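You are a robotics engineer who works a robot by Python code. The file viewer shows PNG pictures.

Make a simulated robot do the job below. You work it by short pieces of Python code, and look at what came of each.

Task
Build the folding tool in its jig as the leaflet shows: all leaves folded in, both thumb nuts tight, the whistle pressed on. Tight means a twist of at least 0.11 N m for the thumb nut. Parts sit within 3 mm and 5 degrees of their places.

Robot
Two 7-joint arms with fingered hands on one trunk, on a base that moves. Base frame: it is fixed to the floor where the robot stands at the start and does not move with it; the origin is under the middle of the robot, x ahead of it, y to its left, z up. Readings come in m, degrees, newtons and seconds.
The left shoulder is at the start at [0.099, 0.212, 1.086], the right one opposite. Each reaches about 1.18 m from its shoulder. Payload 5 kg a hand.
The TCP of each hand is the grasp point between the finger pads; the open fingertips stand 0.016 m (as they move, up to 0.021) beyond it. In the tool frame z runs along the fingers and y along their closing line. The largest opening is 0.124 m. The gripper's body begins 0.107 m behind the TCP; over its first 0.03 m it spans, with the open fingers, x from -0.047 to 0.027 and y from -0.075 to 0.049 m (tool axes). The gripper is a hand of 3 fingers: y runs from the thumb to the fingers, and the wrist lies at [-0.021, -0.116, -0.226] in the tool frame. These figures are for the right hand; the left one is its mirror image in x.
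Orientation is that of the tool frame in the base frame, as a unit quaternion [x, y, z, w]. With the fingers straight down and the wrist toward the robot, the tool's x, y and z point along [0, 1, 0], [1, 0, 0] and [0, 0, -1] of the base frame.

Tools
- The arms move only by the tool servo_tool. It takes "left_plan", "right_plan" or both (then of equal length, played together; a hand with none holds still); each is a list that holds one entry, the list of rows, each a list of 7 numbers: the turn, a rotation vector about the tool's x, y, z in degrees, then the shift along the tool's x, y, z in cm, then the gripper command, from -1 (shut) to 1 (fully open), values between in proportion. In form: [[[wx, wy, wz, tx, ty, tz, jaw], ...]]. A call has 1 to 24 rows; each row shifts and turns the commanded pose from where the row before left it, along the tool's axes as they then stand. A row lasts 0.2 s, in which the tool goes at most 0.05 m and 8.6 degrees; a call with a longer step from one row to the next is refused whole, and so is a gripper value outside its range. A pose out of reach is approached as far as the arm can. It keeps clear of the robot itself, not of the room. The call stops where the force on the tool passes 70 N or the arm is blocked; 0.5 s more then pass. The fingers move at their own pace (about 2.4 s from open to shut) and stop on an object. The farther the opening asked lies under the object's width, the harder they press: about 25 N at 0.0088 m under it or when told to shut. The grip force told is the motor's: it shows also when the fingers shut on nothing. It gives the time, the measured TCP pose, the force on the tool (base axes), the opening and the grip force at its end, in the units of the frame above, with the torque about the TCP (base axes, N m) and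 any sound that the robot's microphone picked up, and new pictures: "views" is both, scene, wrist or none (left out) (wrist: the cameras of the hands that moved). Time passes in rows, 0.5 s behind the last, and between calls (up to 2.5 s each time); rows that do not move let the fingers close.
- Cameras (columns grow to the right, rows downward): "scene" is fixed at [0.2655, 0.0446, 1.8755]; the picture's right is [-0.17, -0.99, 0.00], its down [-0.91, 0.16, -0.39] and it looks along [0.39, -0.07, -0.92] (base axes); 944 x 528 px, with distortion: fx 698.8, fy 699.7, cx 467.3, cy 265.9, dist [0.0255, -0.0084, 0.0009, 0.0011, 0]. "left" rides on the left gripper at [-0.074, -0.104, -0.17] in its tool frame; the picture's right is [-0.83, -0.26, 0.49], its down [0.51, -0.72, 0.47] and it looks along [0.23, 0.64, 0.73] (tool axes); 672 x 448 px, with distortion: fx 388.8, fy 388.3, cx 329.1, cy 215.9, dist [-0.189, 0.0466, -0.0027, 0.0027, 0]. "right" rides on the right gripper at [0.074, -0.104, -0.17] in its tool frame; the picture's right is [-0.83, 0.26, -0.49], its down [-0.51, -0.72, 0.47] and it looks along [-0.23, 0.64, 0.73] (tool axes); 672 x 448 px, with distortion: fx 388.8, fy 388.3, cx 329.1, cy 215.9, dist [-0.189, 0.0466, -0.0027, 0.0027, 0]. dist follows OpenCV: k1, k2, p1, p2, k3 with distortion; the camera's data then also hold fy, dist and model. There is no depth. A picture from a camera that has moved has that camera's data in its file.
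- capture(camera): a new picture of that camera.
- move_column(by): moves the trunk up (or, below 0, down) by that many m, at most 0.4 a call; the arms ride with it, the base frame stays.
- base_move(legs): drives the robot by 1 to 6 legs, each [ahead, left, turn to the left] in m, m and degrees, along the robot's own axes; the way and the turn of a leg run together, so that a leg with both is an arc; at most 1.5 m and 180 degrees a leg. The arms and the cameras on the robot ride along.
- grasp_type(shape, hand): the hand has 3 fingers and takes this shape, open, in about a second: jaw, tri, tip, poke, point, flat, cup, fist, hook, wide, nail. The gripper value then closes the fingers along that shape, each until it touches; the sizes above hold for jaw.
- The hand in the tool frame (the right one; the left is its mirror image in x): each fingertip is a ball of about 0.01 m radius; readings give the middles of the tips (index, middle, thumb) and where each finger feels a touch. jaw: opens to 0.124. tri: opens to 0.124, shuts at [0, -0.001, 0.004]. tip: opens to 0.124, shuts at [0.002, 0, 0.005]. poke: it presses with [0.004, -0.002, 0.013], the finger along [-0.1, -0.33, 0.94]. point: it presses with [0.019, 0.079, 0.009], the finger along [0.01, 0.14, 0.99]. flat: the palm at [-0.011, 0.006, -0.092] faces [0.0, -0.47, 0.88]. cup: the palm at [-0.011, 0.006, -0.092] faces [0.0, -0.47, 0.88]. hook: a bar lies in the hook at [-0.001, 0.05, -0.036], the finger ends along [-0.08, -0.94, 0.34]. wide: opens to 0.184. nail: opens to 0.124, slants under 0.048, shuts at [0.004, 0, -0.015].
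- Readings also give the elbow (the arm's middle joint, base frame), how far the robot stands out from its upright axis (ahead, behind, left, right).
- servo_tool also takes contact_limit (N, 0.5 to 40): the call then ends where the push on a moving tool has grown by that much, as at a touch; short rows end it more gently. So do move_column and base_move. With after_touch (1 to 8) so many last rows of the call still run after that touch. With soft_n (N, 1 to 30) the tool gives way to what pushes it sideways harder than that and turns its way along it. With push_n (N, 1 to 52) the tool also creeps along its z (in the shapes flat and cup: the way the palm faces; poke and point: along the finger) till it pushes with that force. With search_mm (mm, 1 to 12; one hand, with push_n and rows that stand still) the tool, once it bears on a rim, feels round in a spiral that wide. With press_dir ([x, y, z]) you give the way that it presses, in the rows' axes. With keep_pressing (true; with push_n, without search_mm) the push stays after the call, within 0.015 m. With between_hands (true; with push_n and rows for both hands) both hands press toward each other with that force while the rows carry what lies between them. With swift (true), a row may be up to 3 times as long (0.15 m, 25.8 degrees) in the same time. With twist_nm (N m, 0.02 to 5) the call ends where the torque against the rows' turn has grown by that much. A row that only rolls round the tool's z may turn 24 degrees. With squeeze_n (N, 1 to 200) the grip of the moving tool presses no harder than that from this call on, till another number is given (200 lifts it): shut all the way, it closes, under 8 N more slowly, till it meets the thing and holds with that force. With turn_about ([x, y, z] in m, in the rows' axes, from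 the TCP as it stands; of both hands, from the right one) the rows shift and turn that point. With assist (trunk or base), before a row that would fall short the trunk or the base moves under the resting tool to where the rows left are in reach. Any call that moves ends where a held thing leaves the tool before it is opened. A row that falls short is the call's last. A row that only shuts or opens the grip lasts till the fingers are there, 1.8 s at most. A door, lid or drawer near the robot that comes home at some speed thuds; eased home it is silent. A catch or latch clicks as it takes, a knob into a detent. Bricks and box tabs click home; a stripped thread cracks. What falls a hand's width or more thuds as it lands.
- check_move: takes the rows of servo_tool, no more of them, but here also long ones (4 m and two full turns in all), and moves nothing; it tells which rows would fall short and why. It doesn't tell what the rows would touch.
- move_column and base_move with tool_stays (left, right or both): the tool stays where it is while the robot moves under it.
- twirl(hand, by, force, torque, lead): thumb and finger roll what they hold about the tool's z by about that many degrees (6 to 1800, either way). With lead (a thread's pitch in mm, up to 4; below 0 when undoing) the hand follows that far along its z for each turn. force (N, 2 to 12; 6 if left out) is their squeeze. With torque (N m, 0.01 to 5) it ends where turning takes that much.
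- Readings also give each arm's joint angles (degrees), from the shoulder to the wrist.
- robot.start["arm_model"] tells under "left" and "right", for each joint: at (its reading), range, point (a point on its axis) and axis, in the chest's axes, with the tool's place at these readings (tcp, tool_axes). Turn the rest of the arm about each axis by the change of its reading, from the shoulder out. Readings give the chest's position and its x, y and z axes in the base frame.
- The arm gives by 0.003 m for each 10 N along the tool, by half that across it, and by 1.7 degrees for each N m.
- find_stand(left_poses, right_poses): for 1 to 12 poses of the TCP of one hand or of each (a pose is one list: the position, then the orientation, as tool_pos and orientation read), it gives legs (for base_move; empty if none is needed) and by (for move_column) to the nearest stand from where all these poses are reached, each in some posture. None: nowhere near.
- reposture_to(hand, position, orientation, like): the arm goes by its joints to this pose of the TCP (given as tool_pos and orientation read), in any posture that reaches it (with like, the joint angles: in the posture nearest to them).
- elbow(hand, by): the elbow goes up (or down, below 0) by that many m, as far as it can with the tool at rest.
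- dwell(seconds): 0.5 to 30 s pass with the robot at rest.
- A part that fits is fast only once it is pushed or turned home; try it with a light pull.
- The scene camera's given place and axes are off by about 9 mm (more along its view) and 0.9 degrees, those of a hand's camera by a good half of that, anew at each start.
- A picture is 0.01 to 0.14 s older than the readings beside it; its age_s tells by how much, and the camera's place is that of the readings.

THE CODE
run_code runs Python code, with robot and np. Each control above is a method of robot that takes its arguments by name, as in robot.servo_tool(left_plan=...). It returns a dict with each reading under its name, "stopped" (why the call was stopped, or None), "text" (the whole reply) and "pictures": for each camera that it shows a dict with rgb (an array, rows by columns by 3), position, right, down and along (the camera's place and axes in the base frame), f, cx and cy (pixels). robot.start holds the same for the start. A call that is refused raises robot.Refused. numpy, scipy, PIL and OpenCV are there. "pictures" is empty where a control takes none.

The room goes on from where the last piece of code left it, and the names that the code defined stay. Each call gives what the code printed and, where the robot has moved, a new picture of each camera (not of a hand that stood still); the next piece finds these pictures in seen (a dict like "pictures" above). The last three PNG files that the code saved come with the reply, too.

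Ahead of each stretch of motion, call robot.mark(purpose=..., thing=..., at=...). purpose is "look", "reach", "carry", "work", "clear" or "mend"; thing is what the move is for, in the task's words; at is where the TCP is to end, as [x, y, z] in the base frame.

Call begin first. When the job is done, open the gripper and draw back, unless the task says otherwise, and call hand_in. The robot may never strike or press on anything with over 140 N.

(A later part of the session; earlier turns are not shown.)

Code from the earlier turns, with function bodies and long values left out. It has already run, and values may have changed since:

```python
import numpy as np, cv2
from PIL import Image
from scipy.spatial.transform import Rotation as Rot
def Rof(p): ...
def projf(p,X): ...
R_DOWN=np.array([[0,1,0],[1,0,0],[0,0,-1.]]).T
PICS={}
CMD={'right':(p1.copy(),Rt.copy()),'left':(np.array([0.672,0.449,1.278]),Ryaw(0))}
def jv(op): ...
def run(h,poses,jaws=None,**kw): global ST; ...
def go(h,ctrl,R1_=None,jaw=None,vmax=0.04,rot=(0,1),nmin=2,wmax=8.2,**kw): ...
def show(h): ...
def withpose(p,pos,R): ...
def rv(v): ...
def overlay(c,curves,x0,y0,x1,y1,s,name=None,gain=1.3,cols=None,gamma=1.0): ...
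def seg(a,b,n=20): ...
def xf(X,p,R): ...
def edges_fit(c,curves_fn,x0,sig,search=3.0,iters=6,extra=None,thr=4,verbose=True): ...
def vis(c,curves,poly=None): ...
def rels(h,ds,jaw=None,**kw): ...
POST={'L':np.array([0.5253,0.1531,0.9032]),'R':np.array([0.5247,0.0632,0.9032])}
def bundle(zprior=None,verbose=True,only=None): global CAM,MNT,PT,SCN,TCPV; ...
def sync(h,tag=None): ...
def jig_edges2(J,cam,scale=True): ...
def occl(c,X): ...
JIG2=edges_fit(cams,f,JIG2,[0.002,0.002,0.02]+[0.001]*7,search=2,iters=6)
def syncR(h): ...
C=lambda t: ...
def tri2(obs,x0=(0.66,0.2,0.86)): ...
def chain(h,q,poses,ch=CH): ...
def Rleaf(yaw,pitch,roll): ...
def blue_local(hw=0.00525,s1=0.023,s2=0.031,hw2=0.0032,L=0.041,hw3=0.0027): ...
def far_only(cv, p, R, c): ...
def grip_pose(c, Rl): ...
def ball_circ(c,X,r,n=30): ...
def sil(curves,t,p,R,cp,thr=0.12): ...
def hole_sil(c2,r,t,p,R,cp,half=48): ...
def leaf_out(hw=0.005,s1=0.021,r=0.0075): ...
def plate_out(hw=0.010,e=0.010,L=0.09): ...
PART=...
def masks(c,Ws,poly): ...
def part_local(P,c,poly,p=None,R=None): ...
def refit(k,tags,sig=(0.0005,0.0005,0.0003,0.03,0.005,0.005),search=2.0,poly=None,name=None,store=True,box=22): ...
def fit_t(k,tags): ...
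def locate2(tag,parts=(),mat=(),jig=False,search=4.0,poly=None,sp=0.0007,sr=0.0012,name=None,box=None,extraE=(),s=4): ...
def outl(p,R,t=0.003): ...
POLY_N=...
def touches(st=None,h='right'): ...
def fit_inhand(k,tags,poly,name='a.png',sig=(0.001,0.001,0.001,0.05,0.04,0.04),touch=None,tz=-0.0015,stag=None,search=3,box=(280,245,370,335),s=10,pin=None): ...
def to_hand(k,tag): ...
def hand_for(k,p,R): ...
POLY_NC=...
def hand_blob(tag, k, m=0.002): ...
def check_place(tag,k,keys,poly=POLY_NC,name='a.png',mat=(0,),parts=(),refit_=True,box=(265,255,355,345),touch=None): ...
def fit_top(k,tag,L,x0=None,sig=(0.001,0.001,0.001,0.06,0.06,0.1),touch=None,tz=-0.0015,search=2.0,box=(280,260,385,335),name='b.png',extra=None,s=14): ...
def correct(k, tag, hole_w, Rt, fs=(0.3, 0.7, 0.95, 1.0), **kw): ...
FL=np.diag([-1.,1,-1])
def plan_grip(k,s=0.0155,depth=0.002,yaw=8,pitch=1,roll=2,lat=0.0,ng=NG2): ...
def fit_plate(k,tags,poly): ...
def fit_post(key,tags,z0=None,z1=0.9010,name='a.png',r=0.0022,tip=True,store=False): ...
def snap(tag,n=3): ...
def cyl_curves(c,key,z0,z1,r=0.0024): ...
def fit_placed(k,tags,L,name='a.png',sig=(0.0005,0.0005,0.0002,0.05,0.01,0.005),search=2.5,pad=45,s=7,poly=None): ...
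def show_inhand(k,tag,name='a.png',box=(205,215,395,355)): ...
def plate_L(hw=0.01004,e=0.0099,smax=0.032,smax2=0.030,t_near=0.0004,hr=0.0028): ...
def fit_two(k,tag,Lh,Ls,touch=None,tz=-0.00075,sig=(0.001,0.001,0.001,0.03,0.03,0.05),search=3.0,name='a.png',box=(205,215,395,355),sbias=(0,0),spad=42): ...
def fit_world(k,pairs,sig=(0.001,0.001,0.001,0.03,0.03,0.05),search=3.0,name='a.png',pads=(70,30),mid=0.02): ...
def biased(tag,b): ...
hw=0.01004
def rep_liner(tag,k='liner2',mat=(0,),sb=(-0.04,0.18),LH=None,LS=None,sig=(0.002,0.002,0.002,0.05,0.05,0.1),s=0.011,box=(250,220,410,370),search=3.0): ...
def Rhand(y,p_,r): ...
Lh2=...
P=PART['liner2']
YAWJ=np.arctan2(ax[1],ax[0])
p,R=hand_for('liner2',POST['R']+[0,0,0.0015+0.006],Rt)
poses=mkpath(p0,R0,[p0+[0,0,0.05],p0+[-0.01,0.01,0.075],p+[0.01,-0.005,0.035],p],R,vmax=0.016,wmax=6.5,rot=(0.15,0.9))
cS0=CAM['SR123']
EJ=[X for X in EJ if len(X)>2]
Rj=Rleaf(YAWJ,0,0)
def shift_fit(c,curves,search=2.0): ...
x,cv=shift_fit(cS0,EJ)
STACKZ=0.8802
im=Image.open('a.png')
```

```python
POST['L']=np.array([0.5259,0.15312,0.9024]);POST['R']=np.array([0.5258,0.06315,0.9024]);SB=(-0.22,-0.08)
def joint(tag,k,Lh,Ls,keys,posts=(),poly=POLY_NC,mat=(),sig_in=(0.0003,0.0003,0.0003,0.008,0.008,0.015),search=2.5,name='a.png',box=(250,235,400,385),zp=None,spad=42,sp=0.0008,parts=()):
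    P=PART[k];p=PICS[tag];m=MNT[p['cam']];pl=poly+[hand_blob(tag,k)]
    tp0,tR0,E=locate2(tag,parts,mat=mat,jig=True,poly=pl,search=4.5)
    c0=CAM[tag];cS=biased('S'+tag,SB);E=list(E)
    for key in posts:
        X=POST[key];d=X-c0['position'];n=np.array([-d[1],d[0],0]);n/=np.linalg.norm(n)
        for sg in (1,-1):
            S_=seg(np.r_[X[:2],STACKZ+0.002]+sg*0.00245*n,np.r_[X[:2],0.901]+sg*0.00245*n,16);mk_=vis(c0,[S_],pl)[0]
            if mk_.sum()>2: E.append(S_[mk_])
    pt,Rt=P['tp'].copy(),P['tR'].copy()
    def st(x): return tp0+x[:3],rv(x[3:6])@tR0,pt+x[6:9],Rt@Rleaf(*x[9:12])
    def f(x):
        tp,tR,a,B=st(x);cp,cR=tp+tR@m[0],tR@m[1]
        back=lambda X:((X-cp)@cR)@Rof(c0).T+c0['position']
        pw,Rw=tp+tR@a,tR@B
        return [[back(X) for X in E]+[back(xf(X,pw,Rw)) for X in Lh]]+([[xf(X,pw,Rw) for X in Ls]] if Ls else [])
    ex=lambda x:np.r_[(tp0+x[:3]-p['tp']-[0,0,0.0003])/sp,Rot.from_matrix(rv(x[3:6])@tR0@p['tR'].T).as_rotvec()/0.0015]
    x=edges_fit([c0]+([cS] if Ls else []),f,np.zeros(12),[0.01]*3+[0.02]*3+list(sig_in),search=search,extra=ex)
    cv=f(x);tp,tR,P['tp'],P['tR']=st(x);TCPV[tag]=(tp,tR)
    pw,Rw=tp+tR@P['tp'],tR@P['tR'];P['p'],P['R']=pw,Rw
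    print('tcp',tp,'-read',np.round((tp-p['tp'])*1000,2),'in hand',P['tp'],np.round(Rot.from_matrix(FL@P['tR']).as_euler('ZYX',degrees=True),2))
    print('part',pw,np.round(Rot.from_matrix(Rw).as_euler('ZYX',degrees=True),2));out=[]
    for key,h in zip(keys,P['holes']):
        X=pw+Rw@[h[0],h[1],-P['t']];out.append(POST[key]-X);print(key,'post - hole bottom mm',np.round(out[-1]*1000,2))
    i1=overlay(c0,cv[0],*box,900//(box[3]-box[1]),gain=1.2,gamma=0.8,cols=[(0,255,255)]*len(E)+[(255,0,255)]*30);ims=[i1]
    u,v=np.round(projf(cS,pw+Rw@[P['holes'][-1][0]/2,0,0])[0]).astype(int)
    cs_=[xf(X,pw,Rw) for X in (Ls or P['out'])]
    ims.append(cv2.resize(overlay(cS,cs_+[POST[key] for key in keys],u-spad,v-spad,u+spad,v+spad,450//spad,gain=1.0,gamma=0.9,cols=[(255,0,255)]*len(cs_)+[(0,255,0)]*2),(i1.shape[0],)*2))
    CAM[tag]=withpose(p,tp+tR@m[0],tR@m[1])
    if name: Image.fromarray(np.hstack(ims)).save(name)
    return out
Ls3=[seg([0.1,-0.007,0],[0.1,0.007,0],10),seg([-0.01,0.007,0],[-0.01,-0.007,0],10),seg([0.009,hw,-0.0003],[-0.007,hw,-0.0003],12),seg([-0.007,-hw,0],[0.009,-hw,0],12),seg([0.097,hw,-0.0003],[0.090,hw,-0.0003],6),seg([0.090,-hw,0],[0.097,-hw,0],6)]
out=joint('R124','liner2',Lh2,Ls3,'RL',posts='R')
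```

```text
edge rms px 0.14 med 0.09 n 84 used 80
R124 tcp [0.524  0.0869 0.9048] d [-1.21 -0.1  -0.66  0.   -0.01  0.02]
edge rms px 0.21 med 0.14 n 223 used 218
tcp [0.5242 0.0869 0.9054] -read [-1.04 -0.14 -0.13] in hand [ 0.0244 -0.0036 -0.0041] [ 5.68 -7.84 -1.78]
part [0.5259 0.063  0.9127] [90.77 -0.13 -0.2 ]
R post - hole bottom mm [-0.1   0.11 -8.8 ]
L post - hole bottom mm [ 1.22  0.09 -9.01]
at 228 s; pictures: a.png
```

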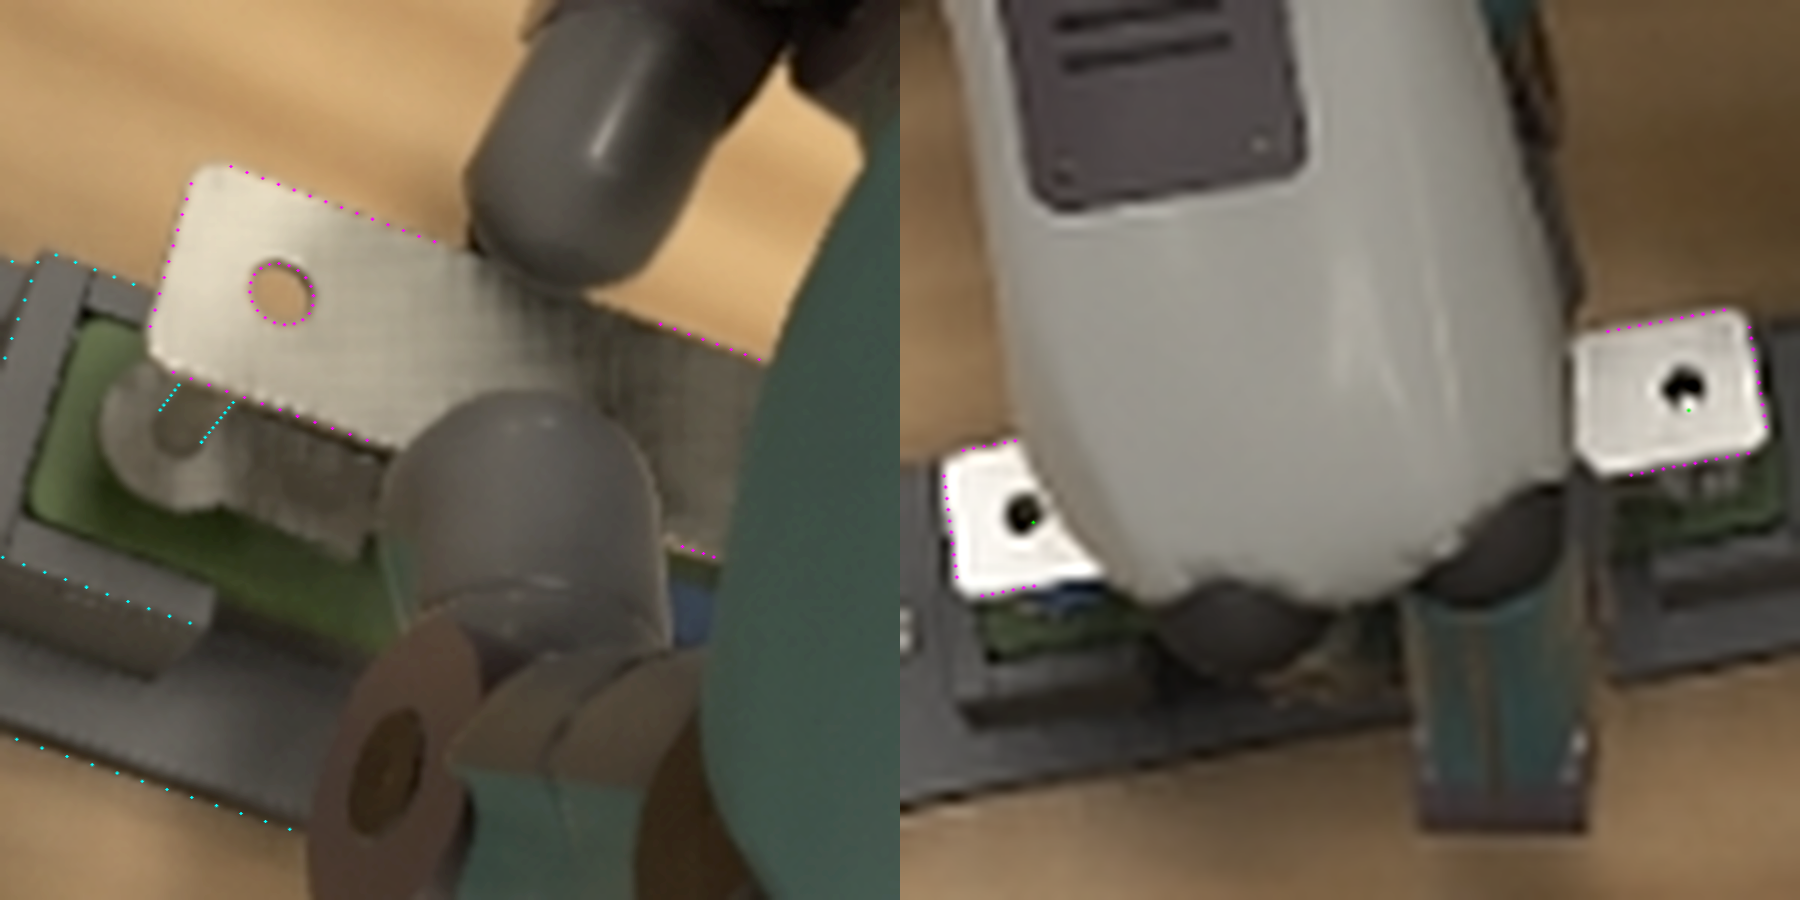

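```python
ax=POST['L']-POST['R'];YAWJ=np.arctan2(ax[1],ax[0])
Rt=Rleaf(YAWJ,np.radians(0.5),0)
correct('liner2','R124',POST['R']+[0,0,0.0015+0.0015],Rt,fs=(0.15,0.45,0.75,0.93,1.0))
show('right');snap('R125');out=joint('R125','liner2',Lh2,Ls3,'RL',posts='R')
```

```text
t 229.1 right [0.5235 0.0865 0.8957] -cmd mm [-0.9 -0.5 -2.5] ypr [173.98  -1.32   7.3 ] F [0.0, -0.4, -0.4] T [0.0, 0.01, -0.02] open 0.0103 grip 5.8
   q [120.3, 22.8, -96.1, 86.1, 123.3, -102.8, -106.3] elbow [0.4223, -0.2518, 1.1629] tips [[0.006, 0.0143, -0.0145], [-0.0131, -0.0032, -0.0712], [0.0032, -0.0187, -0.0155]]
    ['right_touch: [[0.0029, 0.0088, -0.0069], -, [0.0055, -0.0122, -0.0062]]', "right joints allow a turn about the tool's z of: [260.0, -70.0]"]
edge rms px 0.14 med 0.10 n 82 used 78
R125 tcp [0.5233 0.0868 0.896 ] d [-0.22  0.28  0.25 -0.02 -0.02  0.02]
edge rms px 0.21 med 0.13 n 209 used 205
tcp [0.5236 0.0867 0.8967] -read [0.08 0.25 1.02] in hand [ 0.0245 -0.0037 -0.0044] [ 5.74 -7.54 -2.27]
part [0.525  0.0627 0.9041] [89.72 -0.39 -0.22]
R post - hole bottom mm [ 0.8   0.43 -0.24]
L post - hole bottom mm [ 0.47  0.4  -0.85]
at 229 s; pictures: scene, right, a.png
```

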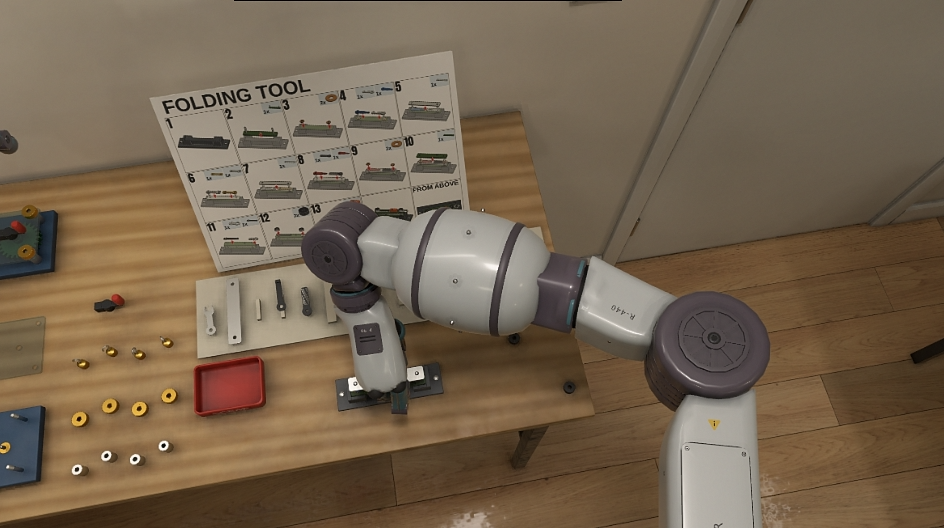

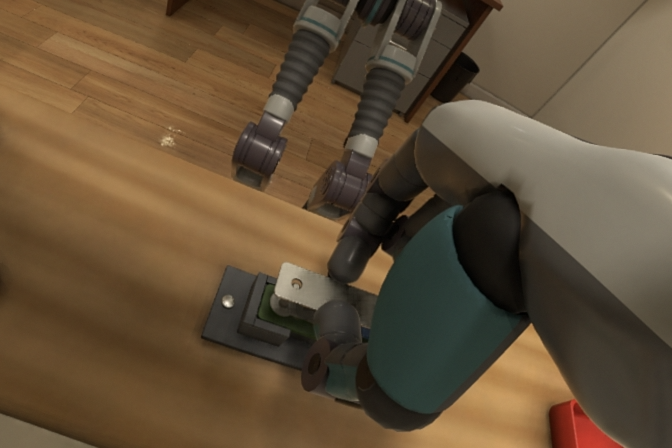

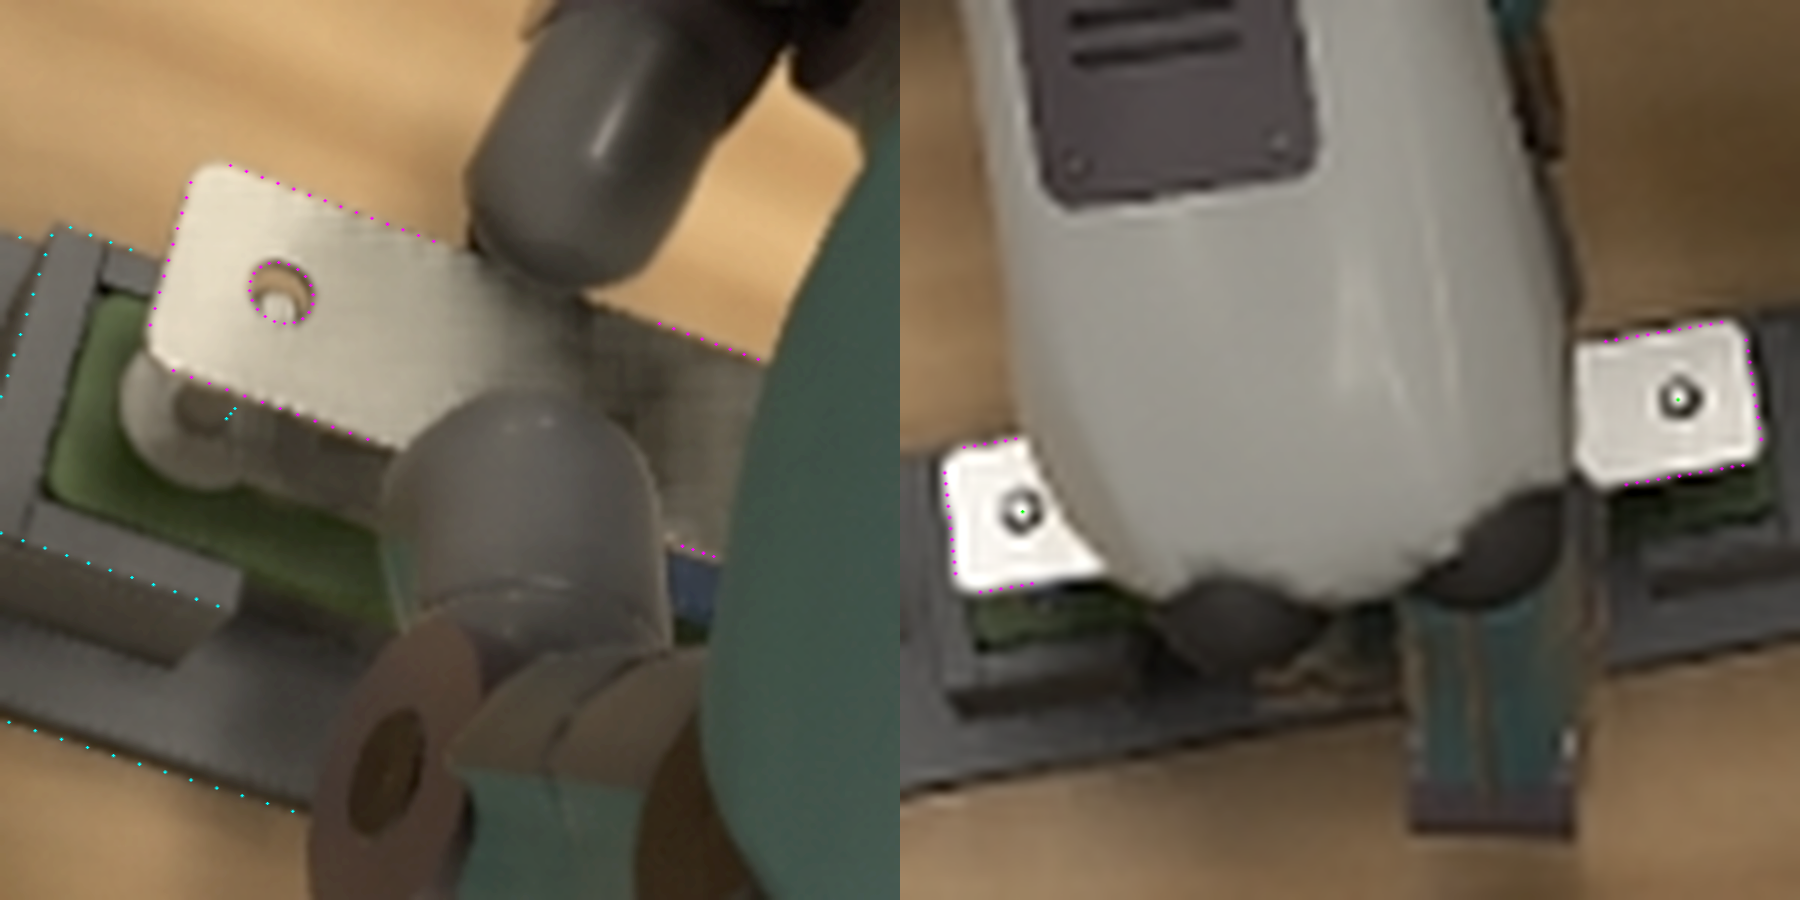

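```python
CMD['right']=tuple(x.copy() for x in TCPV['R125'])
e=np.array([0.00055,0.00035,0])
rels('right',[e,e+[0,0,-0.0006],e+[0,0,-0.0014],e+[0,0,-0.0023],e+[0,0,-0.0033],e+[0,0,-0.0043]],contact_limit=2.0)
show('right');print(touches());snap('R126');out=joint('R126','liner2',Lh2[:-1],Ls3,'RL',sig_in=(0.0006,0.0006,0.0006,0.015,0.03,0.02))
```

```text
t 230.5 right [0.5255 0.0864 0.8924] -cmd mm [ 1.4 -0.7 -0. ] ypr [174.07  -1.24   7.37] F [-0.8, 0.8, -1.1] T [0.0, -0.02, -0.02] open 0.0103 grip 5.7
   q [120.0, 22.9, -96.1, 86.0, 123.0, -102.8, -106.5] elbow [0.421, -0.2527, 1.1637] tips [[0.006, 0.0143, -0.0145], [-0.0131, -0.0032, -0.0712], [0.0032, -0.0187, -0.0155]]
    ['right_touch: [[0.004, 0.0093, -0.0068], -, [0.0072, -0.0121, -0.006]]', "right joints allow a turn about the tool's z of: [260.0, -70.0]"]
[array([ 0.004 ,  0.0093, -0.0068]), None, array([ 0.0072, -0.0121, -0.006 ])]
edge rms px 0.14 med 0.09 n 81 used 81
R126 tcp [0.5238 0.086  0.8926] d [-1.72 -0.36  0.18 -0.01 -0.    0.01]
edge rms px 0.18 med 0.13 n 185 used 185
tcp [0.5239 0.086  0.893 ] -read [-1.57 -0.36  0.57] in hand [ 0.0246 -0.004  -0.0048] [ 5.92 -7.67 -2.88]
part [0.5257 0.062  0.9008] [89.96 -0.45 -0.87]
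R post - hole bottom mm [0.12 1.18 3.13]
L post - hole bottom mm [0.15 1.15 2.43]
at 231 s; pictures: scene, right, a.png
```

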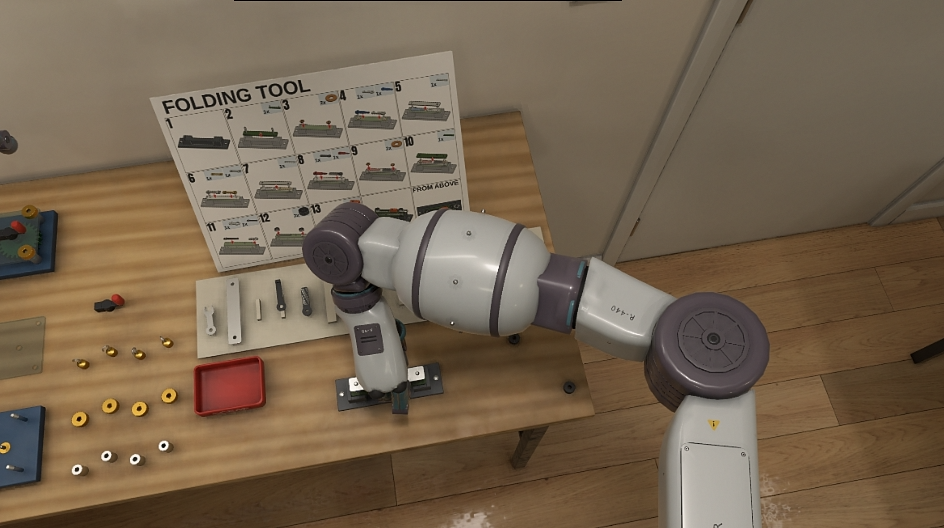

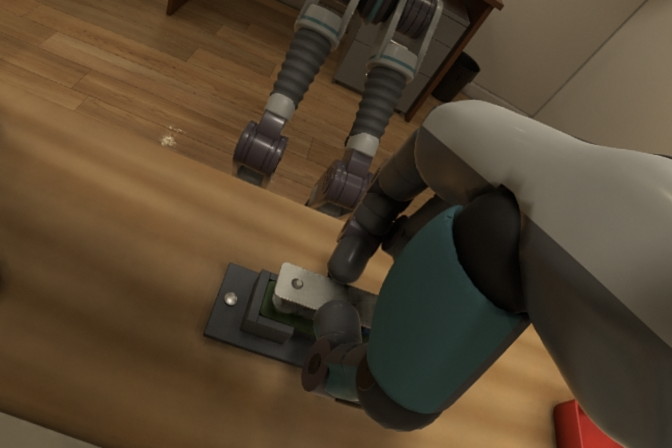

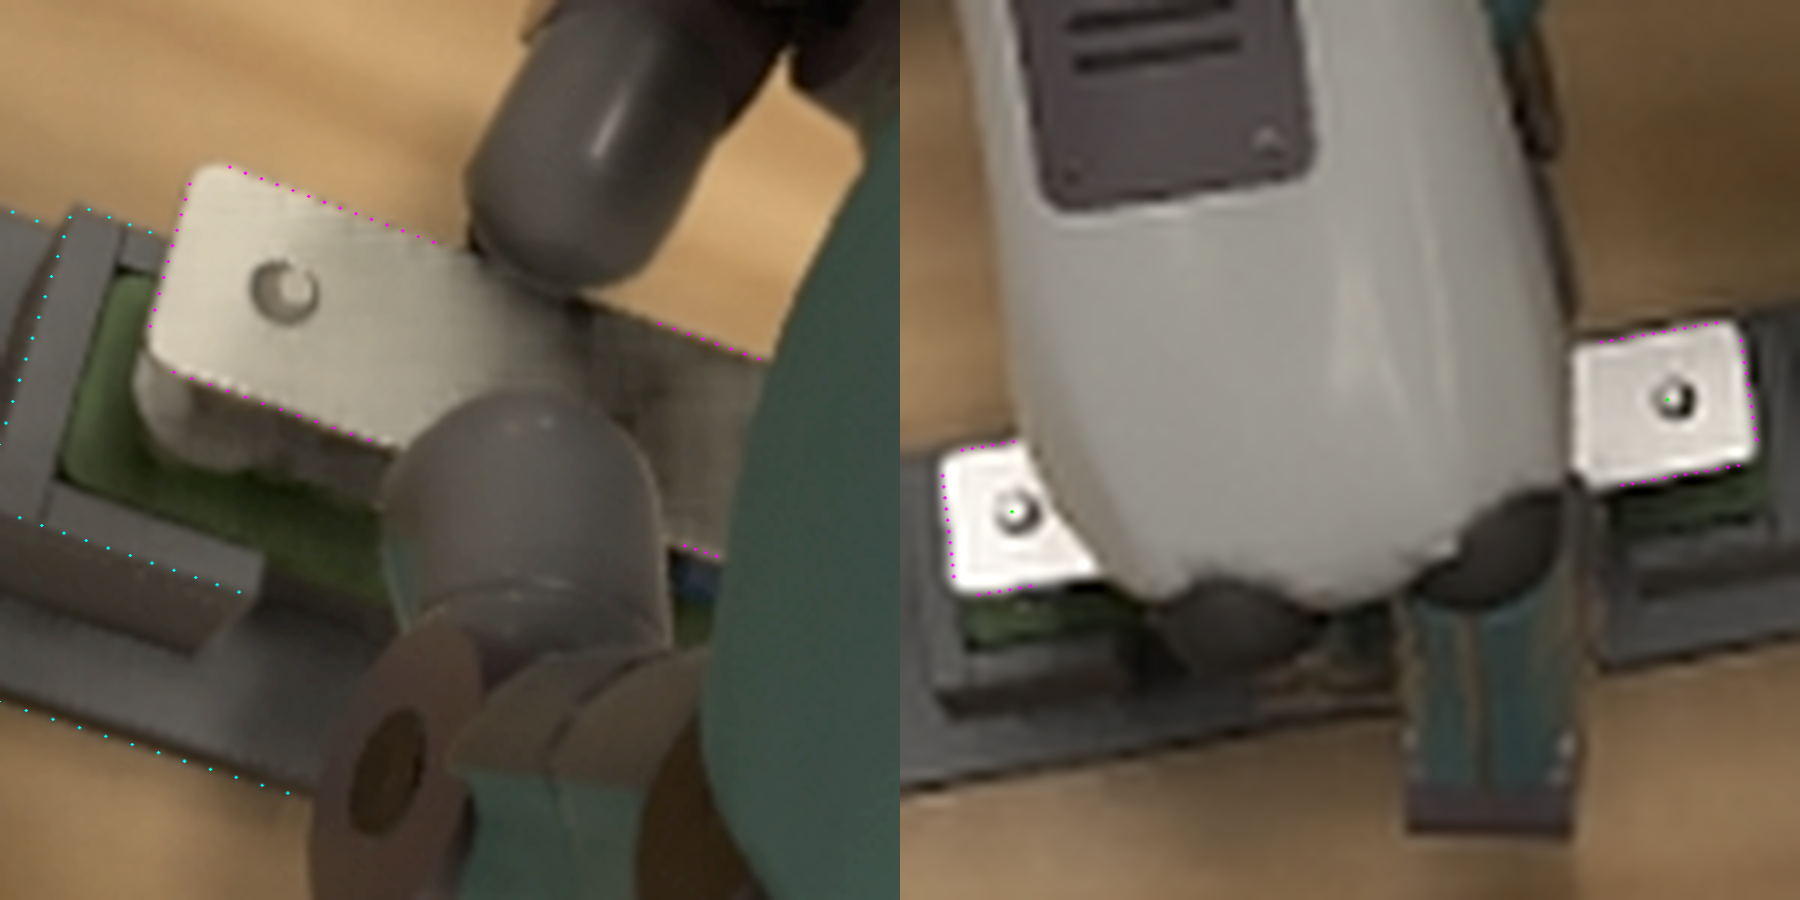

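```python
CMD['right']=tuple(x.copy() for x in TCPV['R126'])
e=np.array([0.0001,0.0008,0]);dz=0.8802+0.0003-(P['p'][2]-0.0015)
print(dz)
rels('right',[e*min(1,f*4)+[0,0,dz*f] for f in (0.05,0.13,0.25,0.38,0.51,0.64,0.76,0.86,0.94,1.0)],contact_limit=2.5)
show('right');print(touches());snap('R127');out=joint('R127','liner2',Lh2[:-1],Ls3,'RL',sig_in=(0.0006,0.0006,0.0006,0.015,0.03,0.02))
```

```text
-0.018765472308769682
!! stopped in row 5 (right hand): the force on the tool changed by as much as was asked; the commanded pose now lies on the row's line, as far along as the tool got []
t 232.0 right [0.5238 0.0865 0.8885] -cmd mm [-0.2 -0.3 14.3] ypr [174.07  -1.24   7.37] F [-0.6, -0.3, 0.1] T [0.02, -0.02, -0.01] open 0.0103 grip 5.0
   q [119.6, 22.6, -96.1, 85.7, 122.6, -102.6, -106.6] elbow [0.4223, -0.2531, 1.1581] tips [[0.006, 0.0143, -0.0145], [-0.0134, -0.0032, -0.0685], [0.0031, -0.0173, -0.0162]]
    ['right_touch: [[0.0041, 0.0092, -0.0068], -, [0.006, -0.0117, -0.0061]]', "right joints allow a turn about the tool's z of: [260.0, -70.0]", "stopped in row 5 (right hand): the force on the tool changed by as much as was asked; the commanded pose now lies on the row's line, as far along as the tool got"]
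[array([ 0.0041,  0.0092, -0.0068]), None, array([ 0.006 , -0.0117, -0.0061])]
edge rms px 0.14 med 0.08 n 81 used 80
R127 tcp [0.5244 0.0875 0.8876] d [ 0.59  1.04 -0.94  0.01 -0.02  0.02]
edge rms px 0.17 med 0.10 n 185 used 184
tcp [0.5245 0.0875 0.8877] -read [ 0.66  1.04 -0.77] in hand [ 0.0248 -0.0038 -0.0049] [ 5.52 -7.35 -3.11]
part [0.526  0.0633 0.8957] [89.58 -0.14 -1.18]
R post - hole bottom mm [-0.21 -0.14  8.2 ]
L post - hole bottom mm [-0.76 -0.17  7.98]
at 232 s; pictures: scene, right, a.png
```

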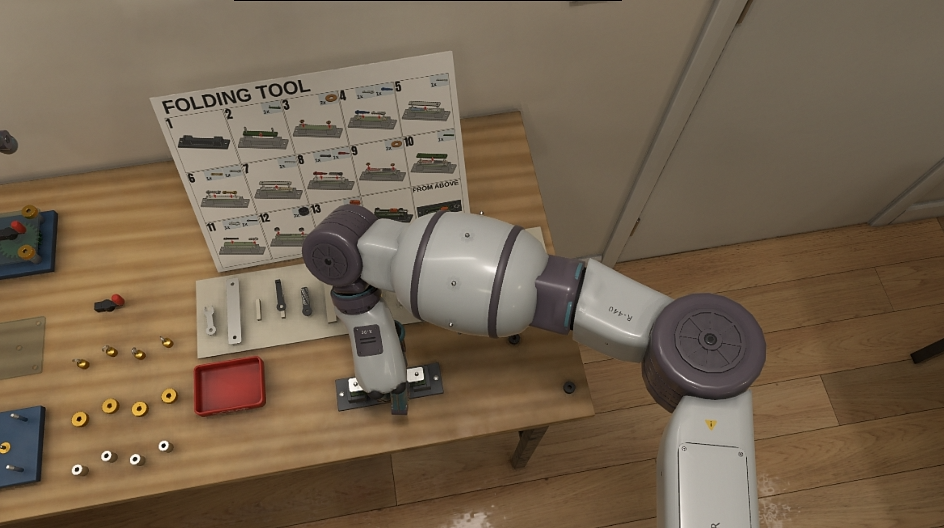

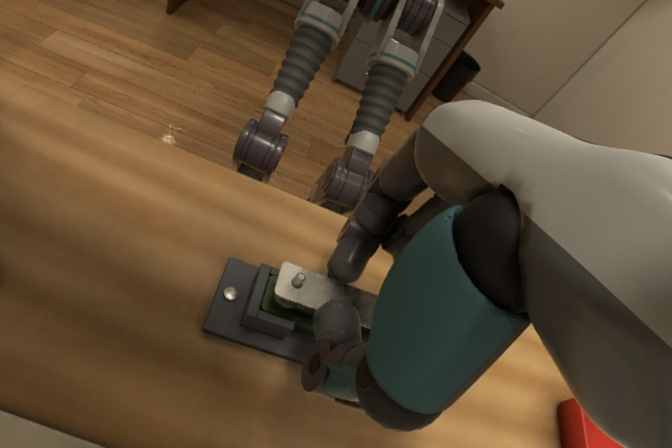

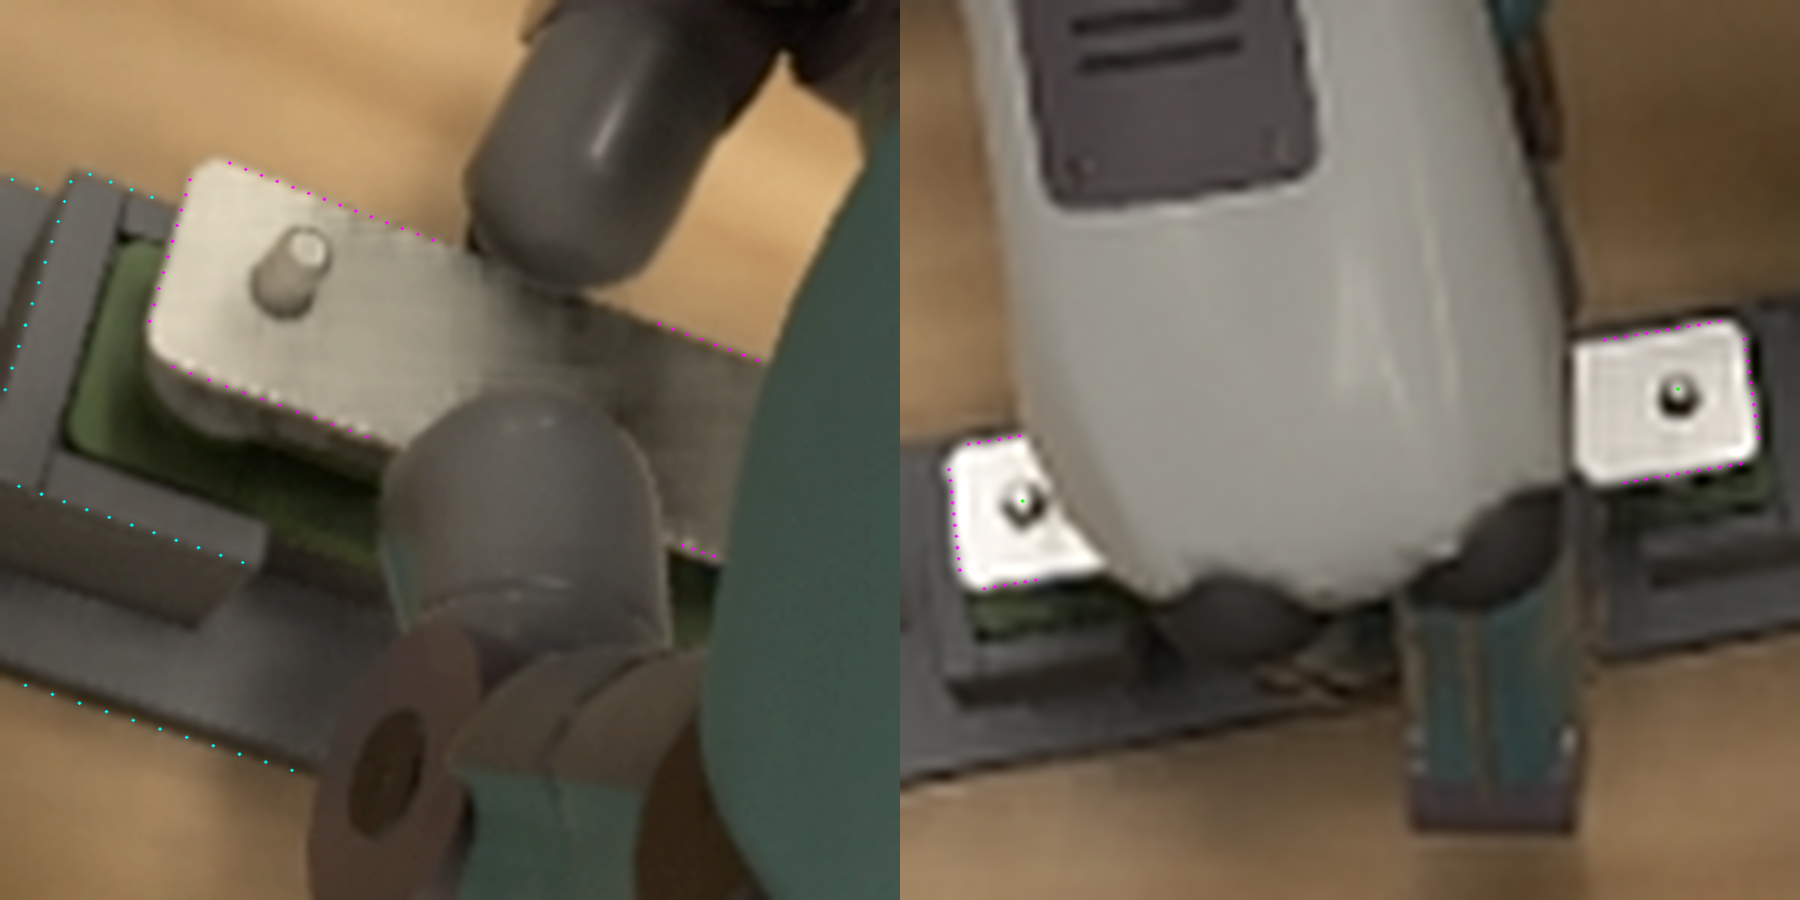

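```python
Rt=Rleaf(YAWJ,0,0)
correct('liner2','R127',[POST['R'][0]+0.0001,POST['R'][1]+0.0002,0.8802+0.0015+0.0003],Rt,fs=(0.06,0.16,0.3,0.45,0.6,0.74,0.86,0.95,1.0),contact_limit=3.5)
show('right');print(touches());snap('R128');out=joint('R128','liner2',Lh2[:-1],Ls3,'RL',sig_in=(0.0006,0.0006,0.0006,0.015,0.03,0.02))
```

```text
t 233.9 right [0.5263 0.0882 0.8742] -cmd mm [2.2 0.6 0.2] ypr [174.57  -2.24   7.58] F [-0.6, -0.9, -0.9] T [0.0, 0.01, 0.02] open 0.0103 grip 4.9
   q [118.3, 22.1, -96.2, 84.6, 122.2, -103.2, -107.5] elbow [0.421, -0.2478, 1.1508] tips [[0.006, 0.0143, -0.0145], [-0.0124, -0.0041, -0.0681], [0.0028, -0.0178, -0.0174]]
    ['right_touch: [[0.0041, 0.0091, -0.0059], -, [0.0054, -0.0116, -0.0069]]', "right joints allow a turn about the tool's z of: [260.0, -70.0]"]
[array([ 0.0041,  0.0091, -0.0059]), None, array([ 0.0054, -0.0116, -0.0069])]
edge rms px 0.15 med 0.10 n 88 used 79
R128 tcp [0.5239 0.0876 0.8742] d [-2.42 -0.56 -0.04 -0.01 -0.    0.01]
edge rms px 0.17 med 0.11 n 192 used 180
tcp [0.5239 0.0877 0.8742] -read [-2.41 -0.54  0.  ] in hand [ 0.025  -0.0036 -0.0048] [ 5.01 -7.62 -3.19]
part [0.5255 0.0632 0.8821] [89.56 -0.25 -0.3 ]
R post - hole bottom mm [ 0.24 -0.09 21.81]
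L post - hole bottom mm [-0.35 -0.11 21.42]
at 234 s; pictures: scene, right, a.png
```

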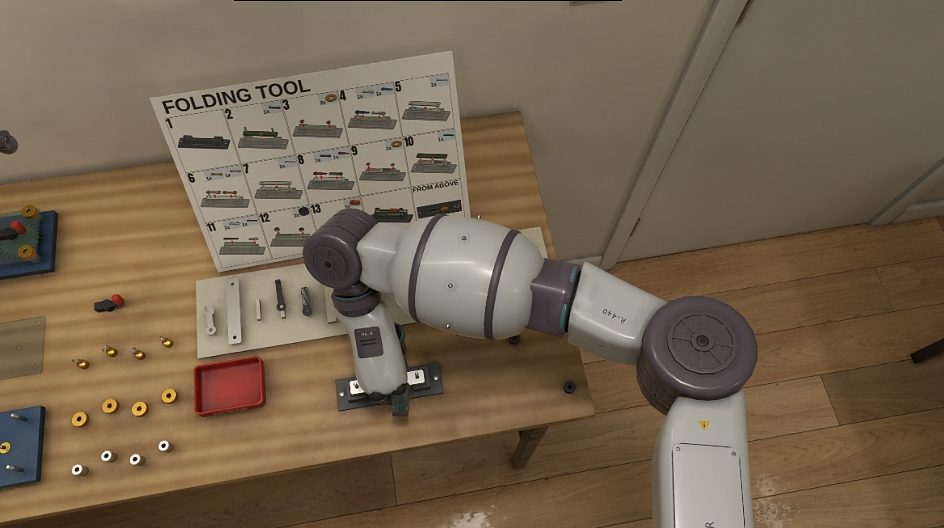

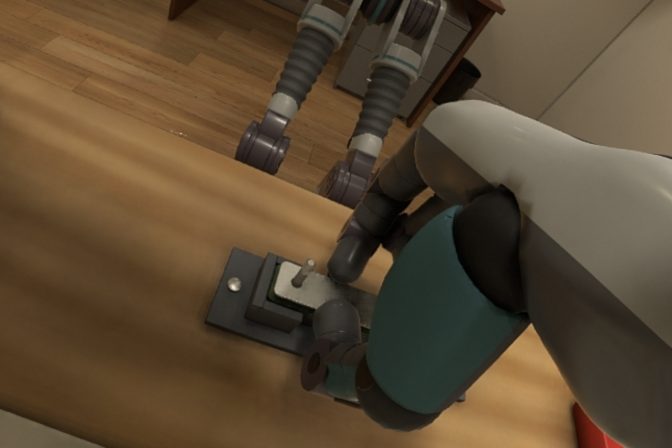

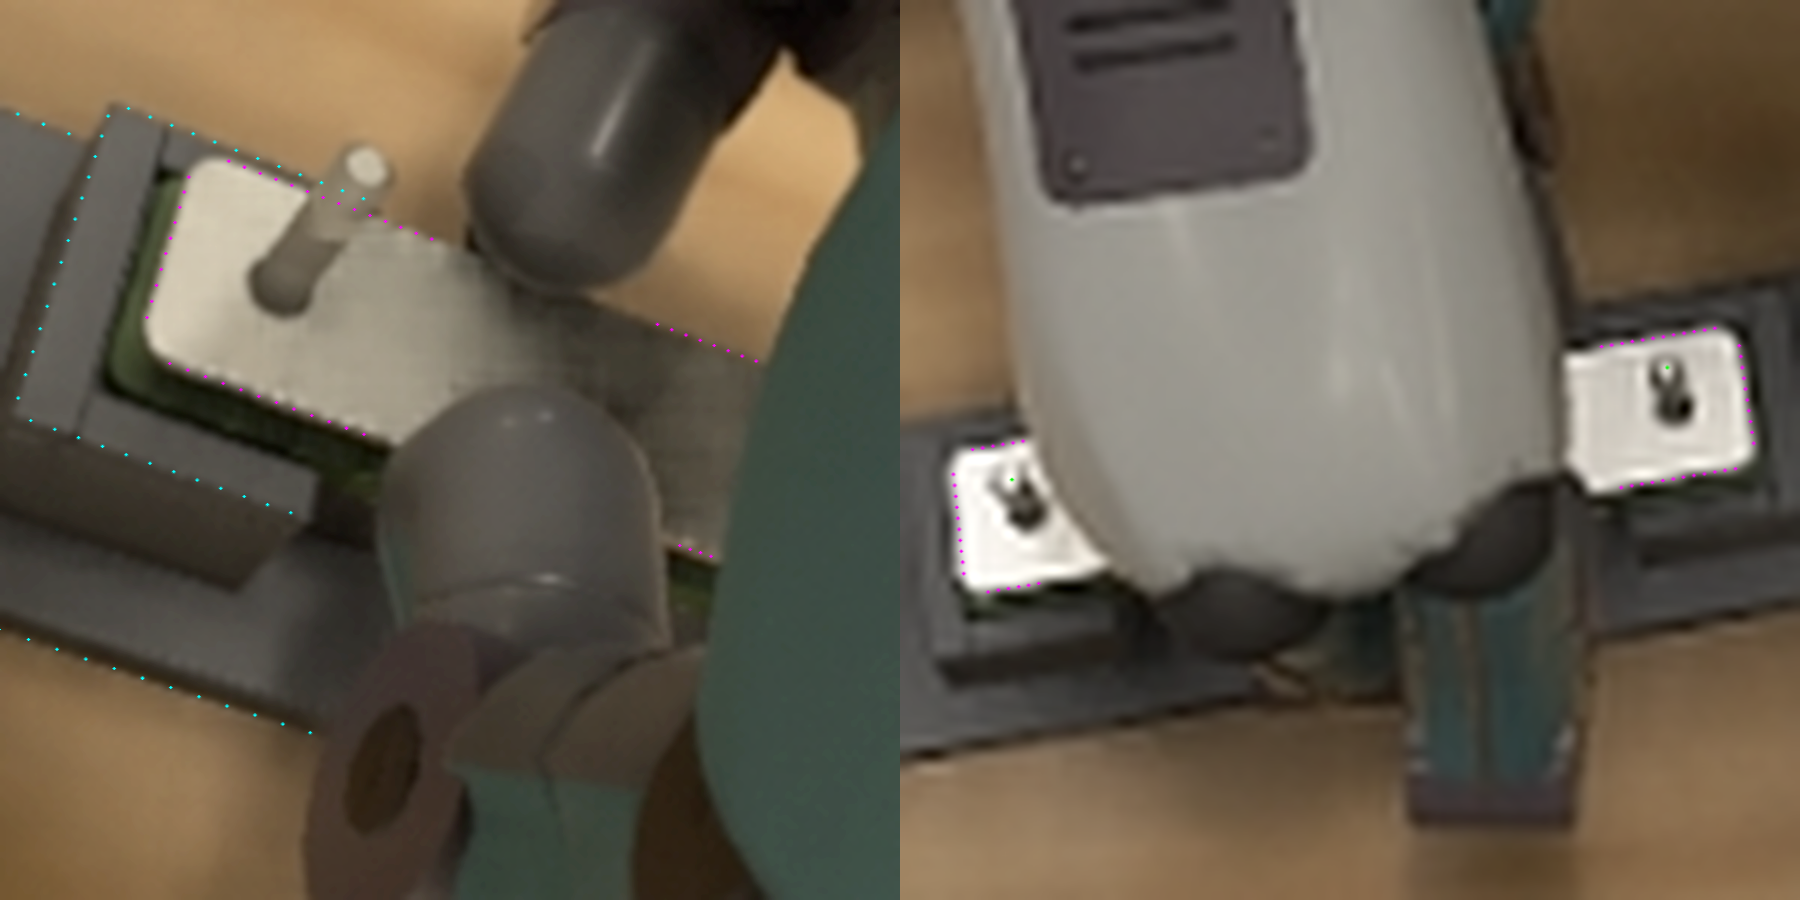

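```python
PART['liner2']['p']=np.array([POST['R'][0],POST['R'][1],0.8817]);PART['liner2']['R']=Rleaf(YAWJ,0,0);STACKZ=0.8817
sync('right','R128');syncR('right');p0,R0=CMD['right']
robot.mark(purpose='clear',thing='liner',at=[float(x) for x in p0+[0,0,0.035]])
rels('right',[[0,0,0],[0,0,0],[0,0,0],[0,0,0.003],[0,0,0.011],[0.001,0,0.023],[0.004,0,0.034]],jaw=jv(0.021))
show('right');snap('R129')
Y=PART['yellow'];print(Y['p'],np.degrees(Rot.from_matrix(Y['R']).as_euler('ZYX')),Y['holes'],Y['t'])
p,R=plan_grip('yellow',s=0.0175,depth=0.002,yaw=8,pitch=1,roll=2)
print(p,np.round(Rot.from_matrix(R@R_DOWN.T).as_euler('ZYX',degrees=True),2))
```

```text
t 236.6 right [0.5292 0.0879 0.9079] -cmd mm [ 1.3  0.2 -0.3] ypr [174.65  -2.25   7.57] F [-0.1, -0.5, -0.4] T [-0.02, 0.02, -0.03] open 0.021 grip 0.1
   q [120.1, 22.0, -95.1, 84.4, 123.9, -105.1, -106.7] elbow [0.4226, -0.2495, 1.1648] tips [[0.0052, 0.0217, -0.0143], [-0.0129, -0.0056, -0.0574], [0.0031, -0.0212, -0.0155]]
    ["right joints allow a turn about the tool's z of: [280.0, -70.0]"]
[0.67   0.1072 0.8665] [0. 0. 0.] [(0, 0)] 0.003
[0.6875 0.1079 0.858 ] [82.    2.12  0.71]
at 237 s; pictures: scene, right
```

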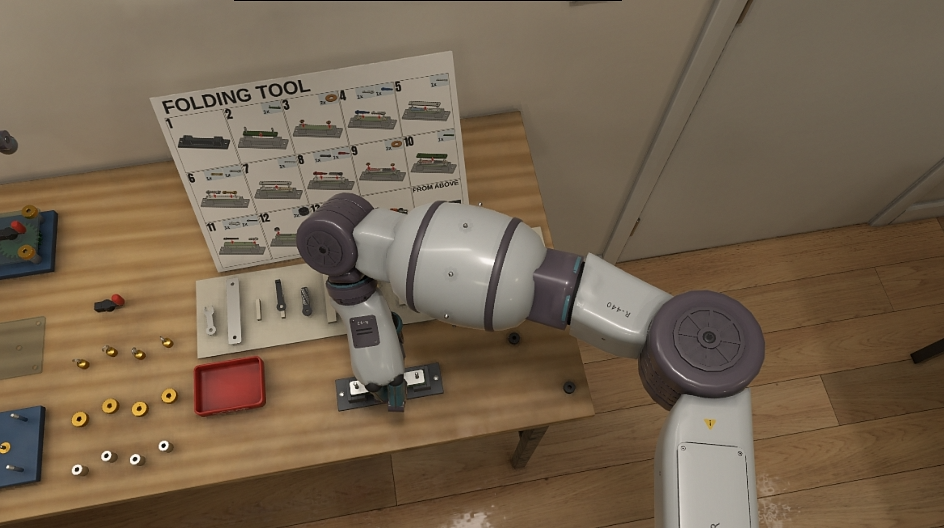

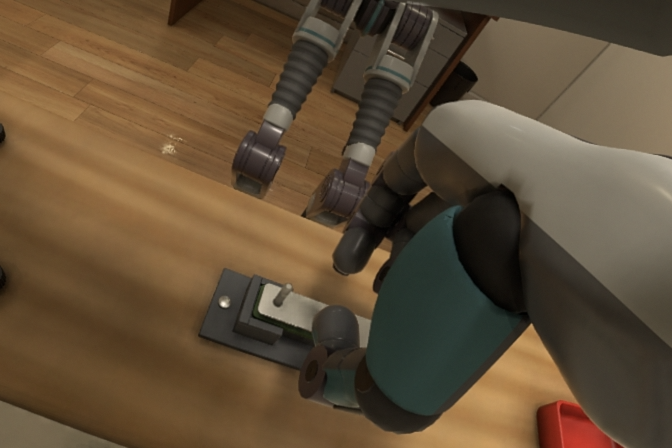

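```python
robot.mark(purpose='reach',thing='yellow ring spanner',at=[float(x) for x in p])
sync('right');syncR('right');p0,R0=CMD['right']
go('right',[p0+[0.05,0.005,0.015],p+[-0.01,0,0.055],p+[0,0,0.012]],R,jaw=jv(0.009),vmax=0.025,wmax=8.0,rot=(0.0,0.88))
show('right');snap('R130')
tp,tR,E=locate2('R130',('liner2',),mat=(0,),jig=True,poly=POLY_N,search=4)
to_hand('yellow','R130');show_inhand('yellow','R130',box=(250,220,410,370))
```

```text
t 240.3 right [0.6886 0.107  0.8703] -cmd mm [ 1.1 -0.9  0.3] ypr [81.86  2.11  0.54] F [-0.8, -0.5, -0.1] T [0.02, 0.05, 0.0] open 0.0092 grip 0.1
   q [121.2, 31.1, -99.7, 82.0, 113.8, -52.0, -40.4] elbow [0.3953, -0.3166, 1.1752] tips [[0.0057, 0.0147, -0.0149], [-0.0124, -0.0043, -0.0567], [0.003, -0.0148, -0.017]]
    ["right joints allow a turn about the tool's z of: [200.0, -130.0]"]
edge rms px 0.28 med 0.17 n 243 used 232
R130 tcp [0.6893 0.1062 0.8716] d [ 0.69 -0.76  1.27  0.01  0.1   0.06]
at 240 s; pictures: scene, right, a.png
```

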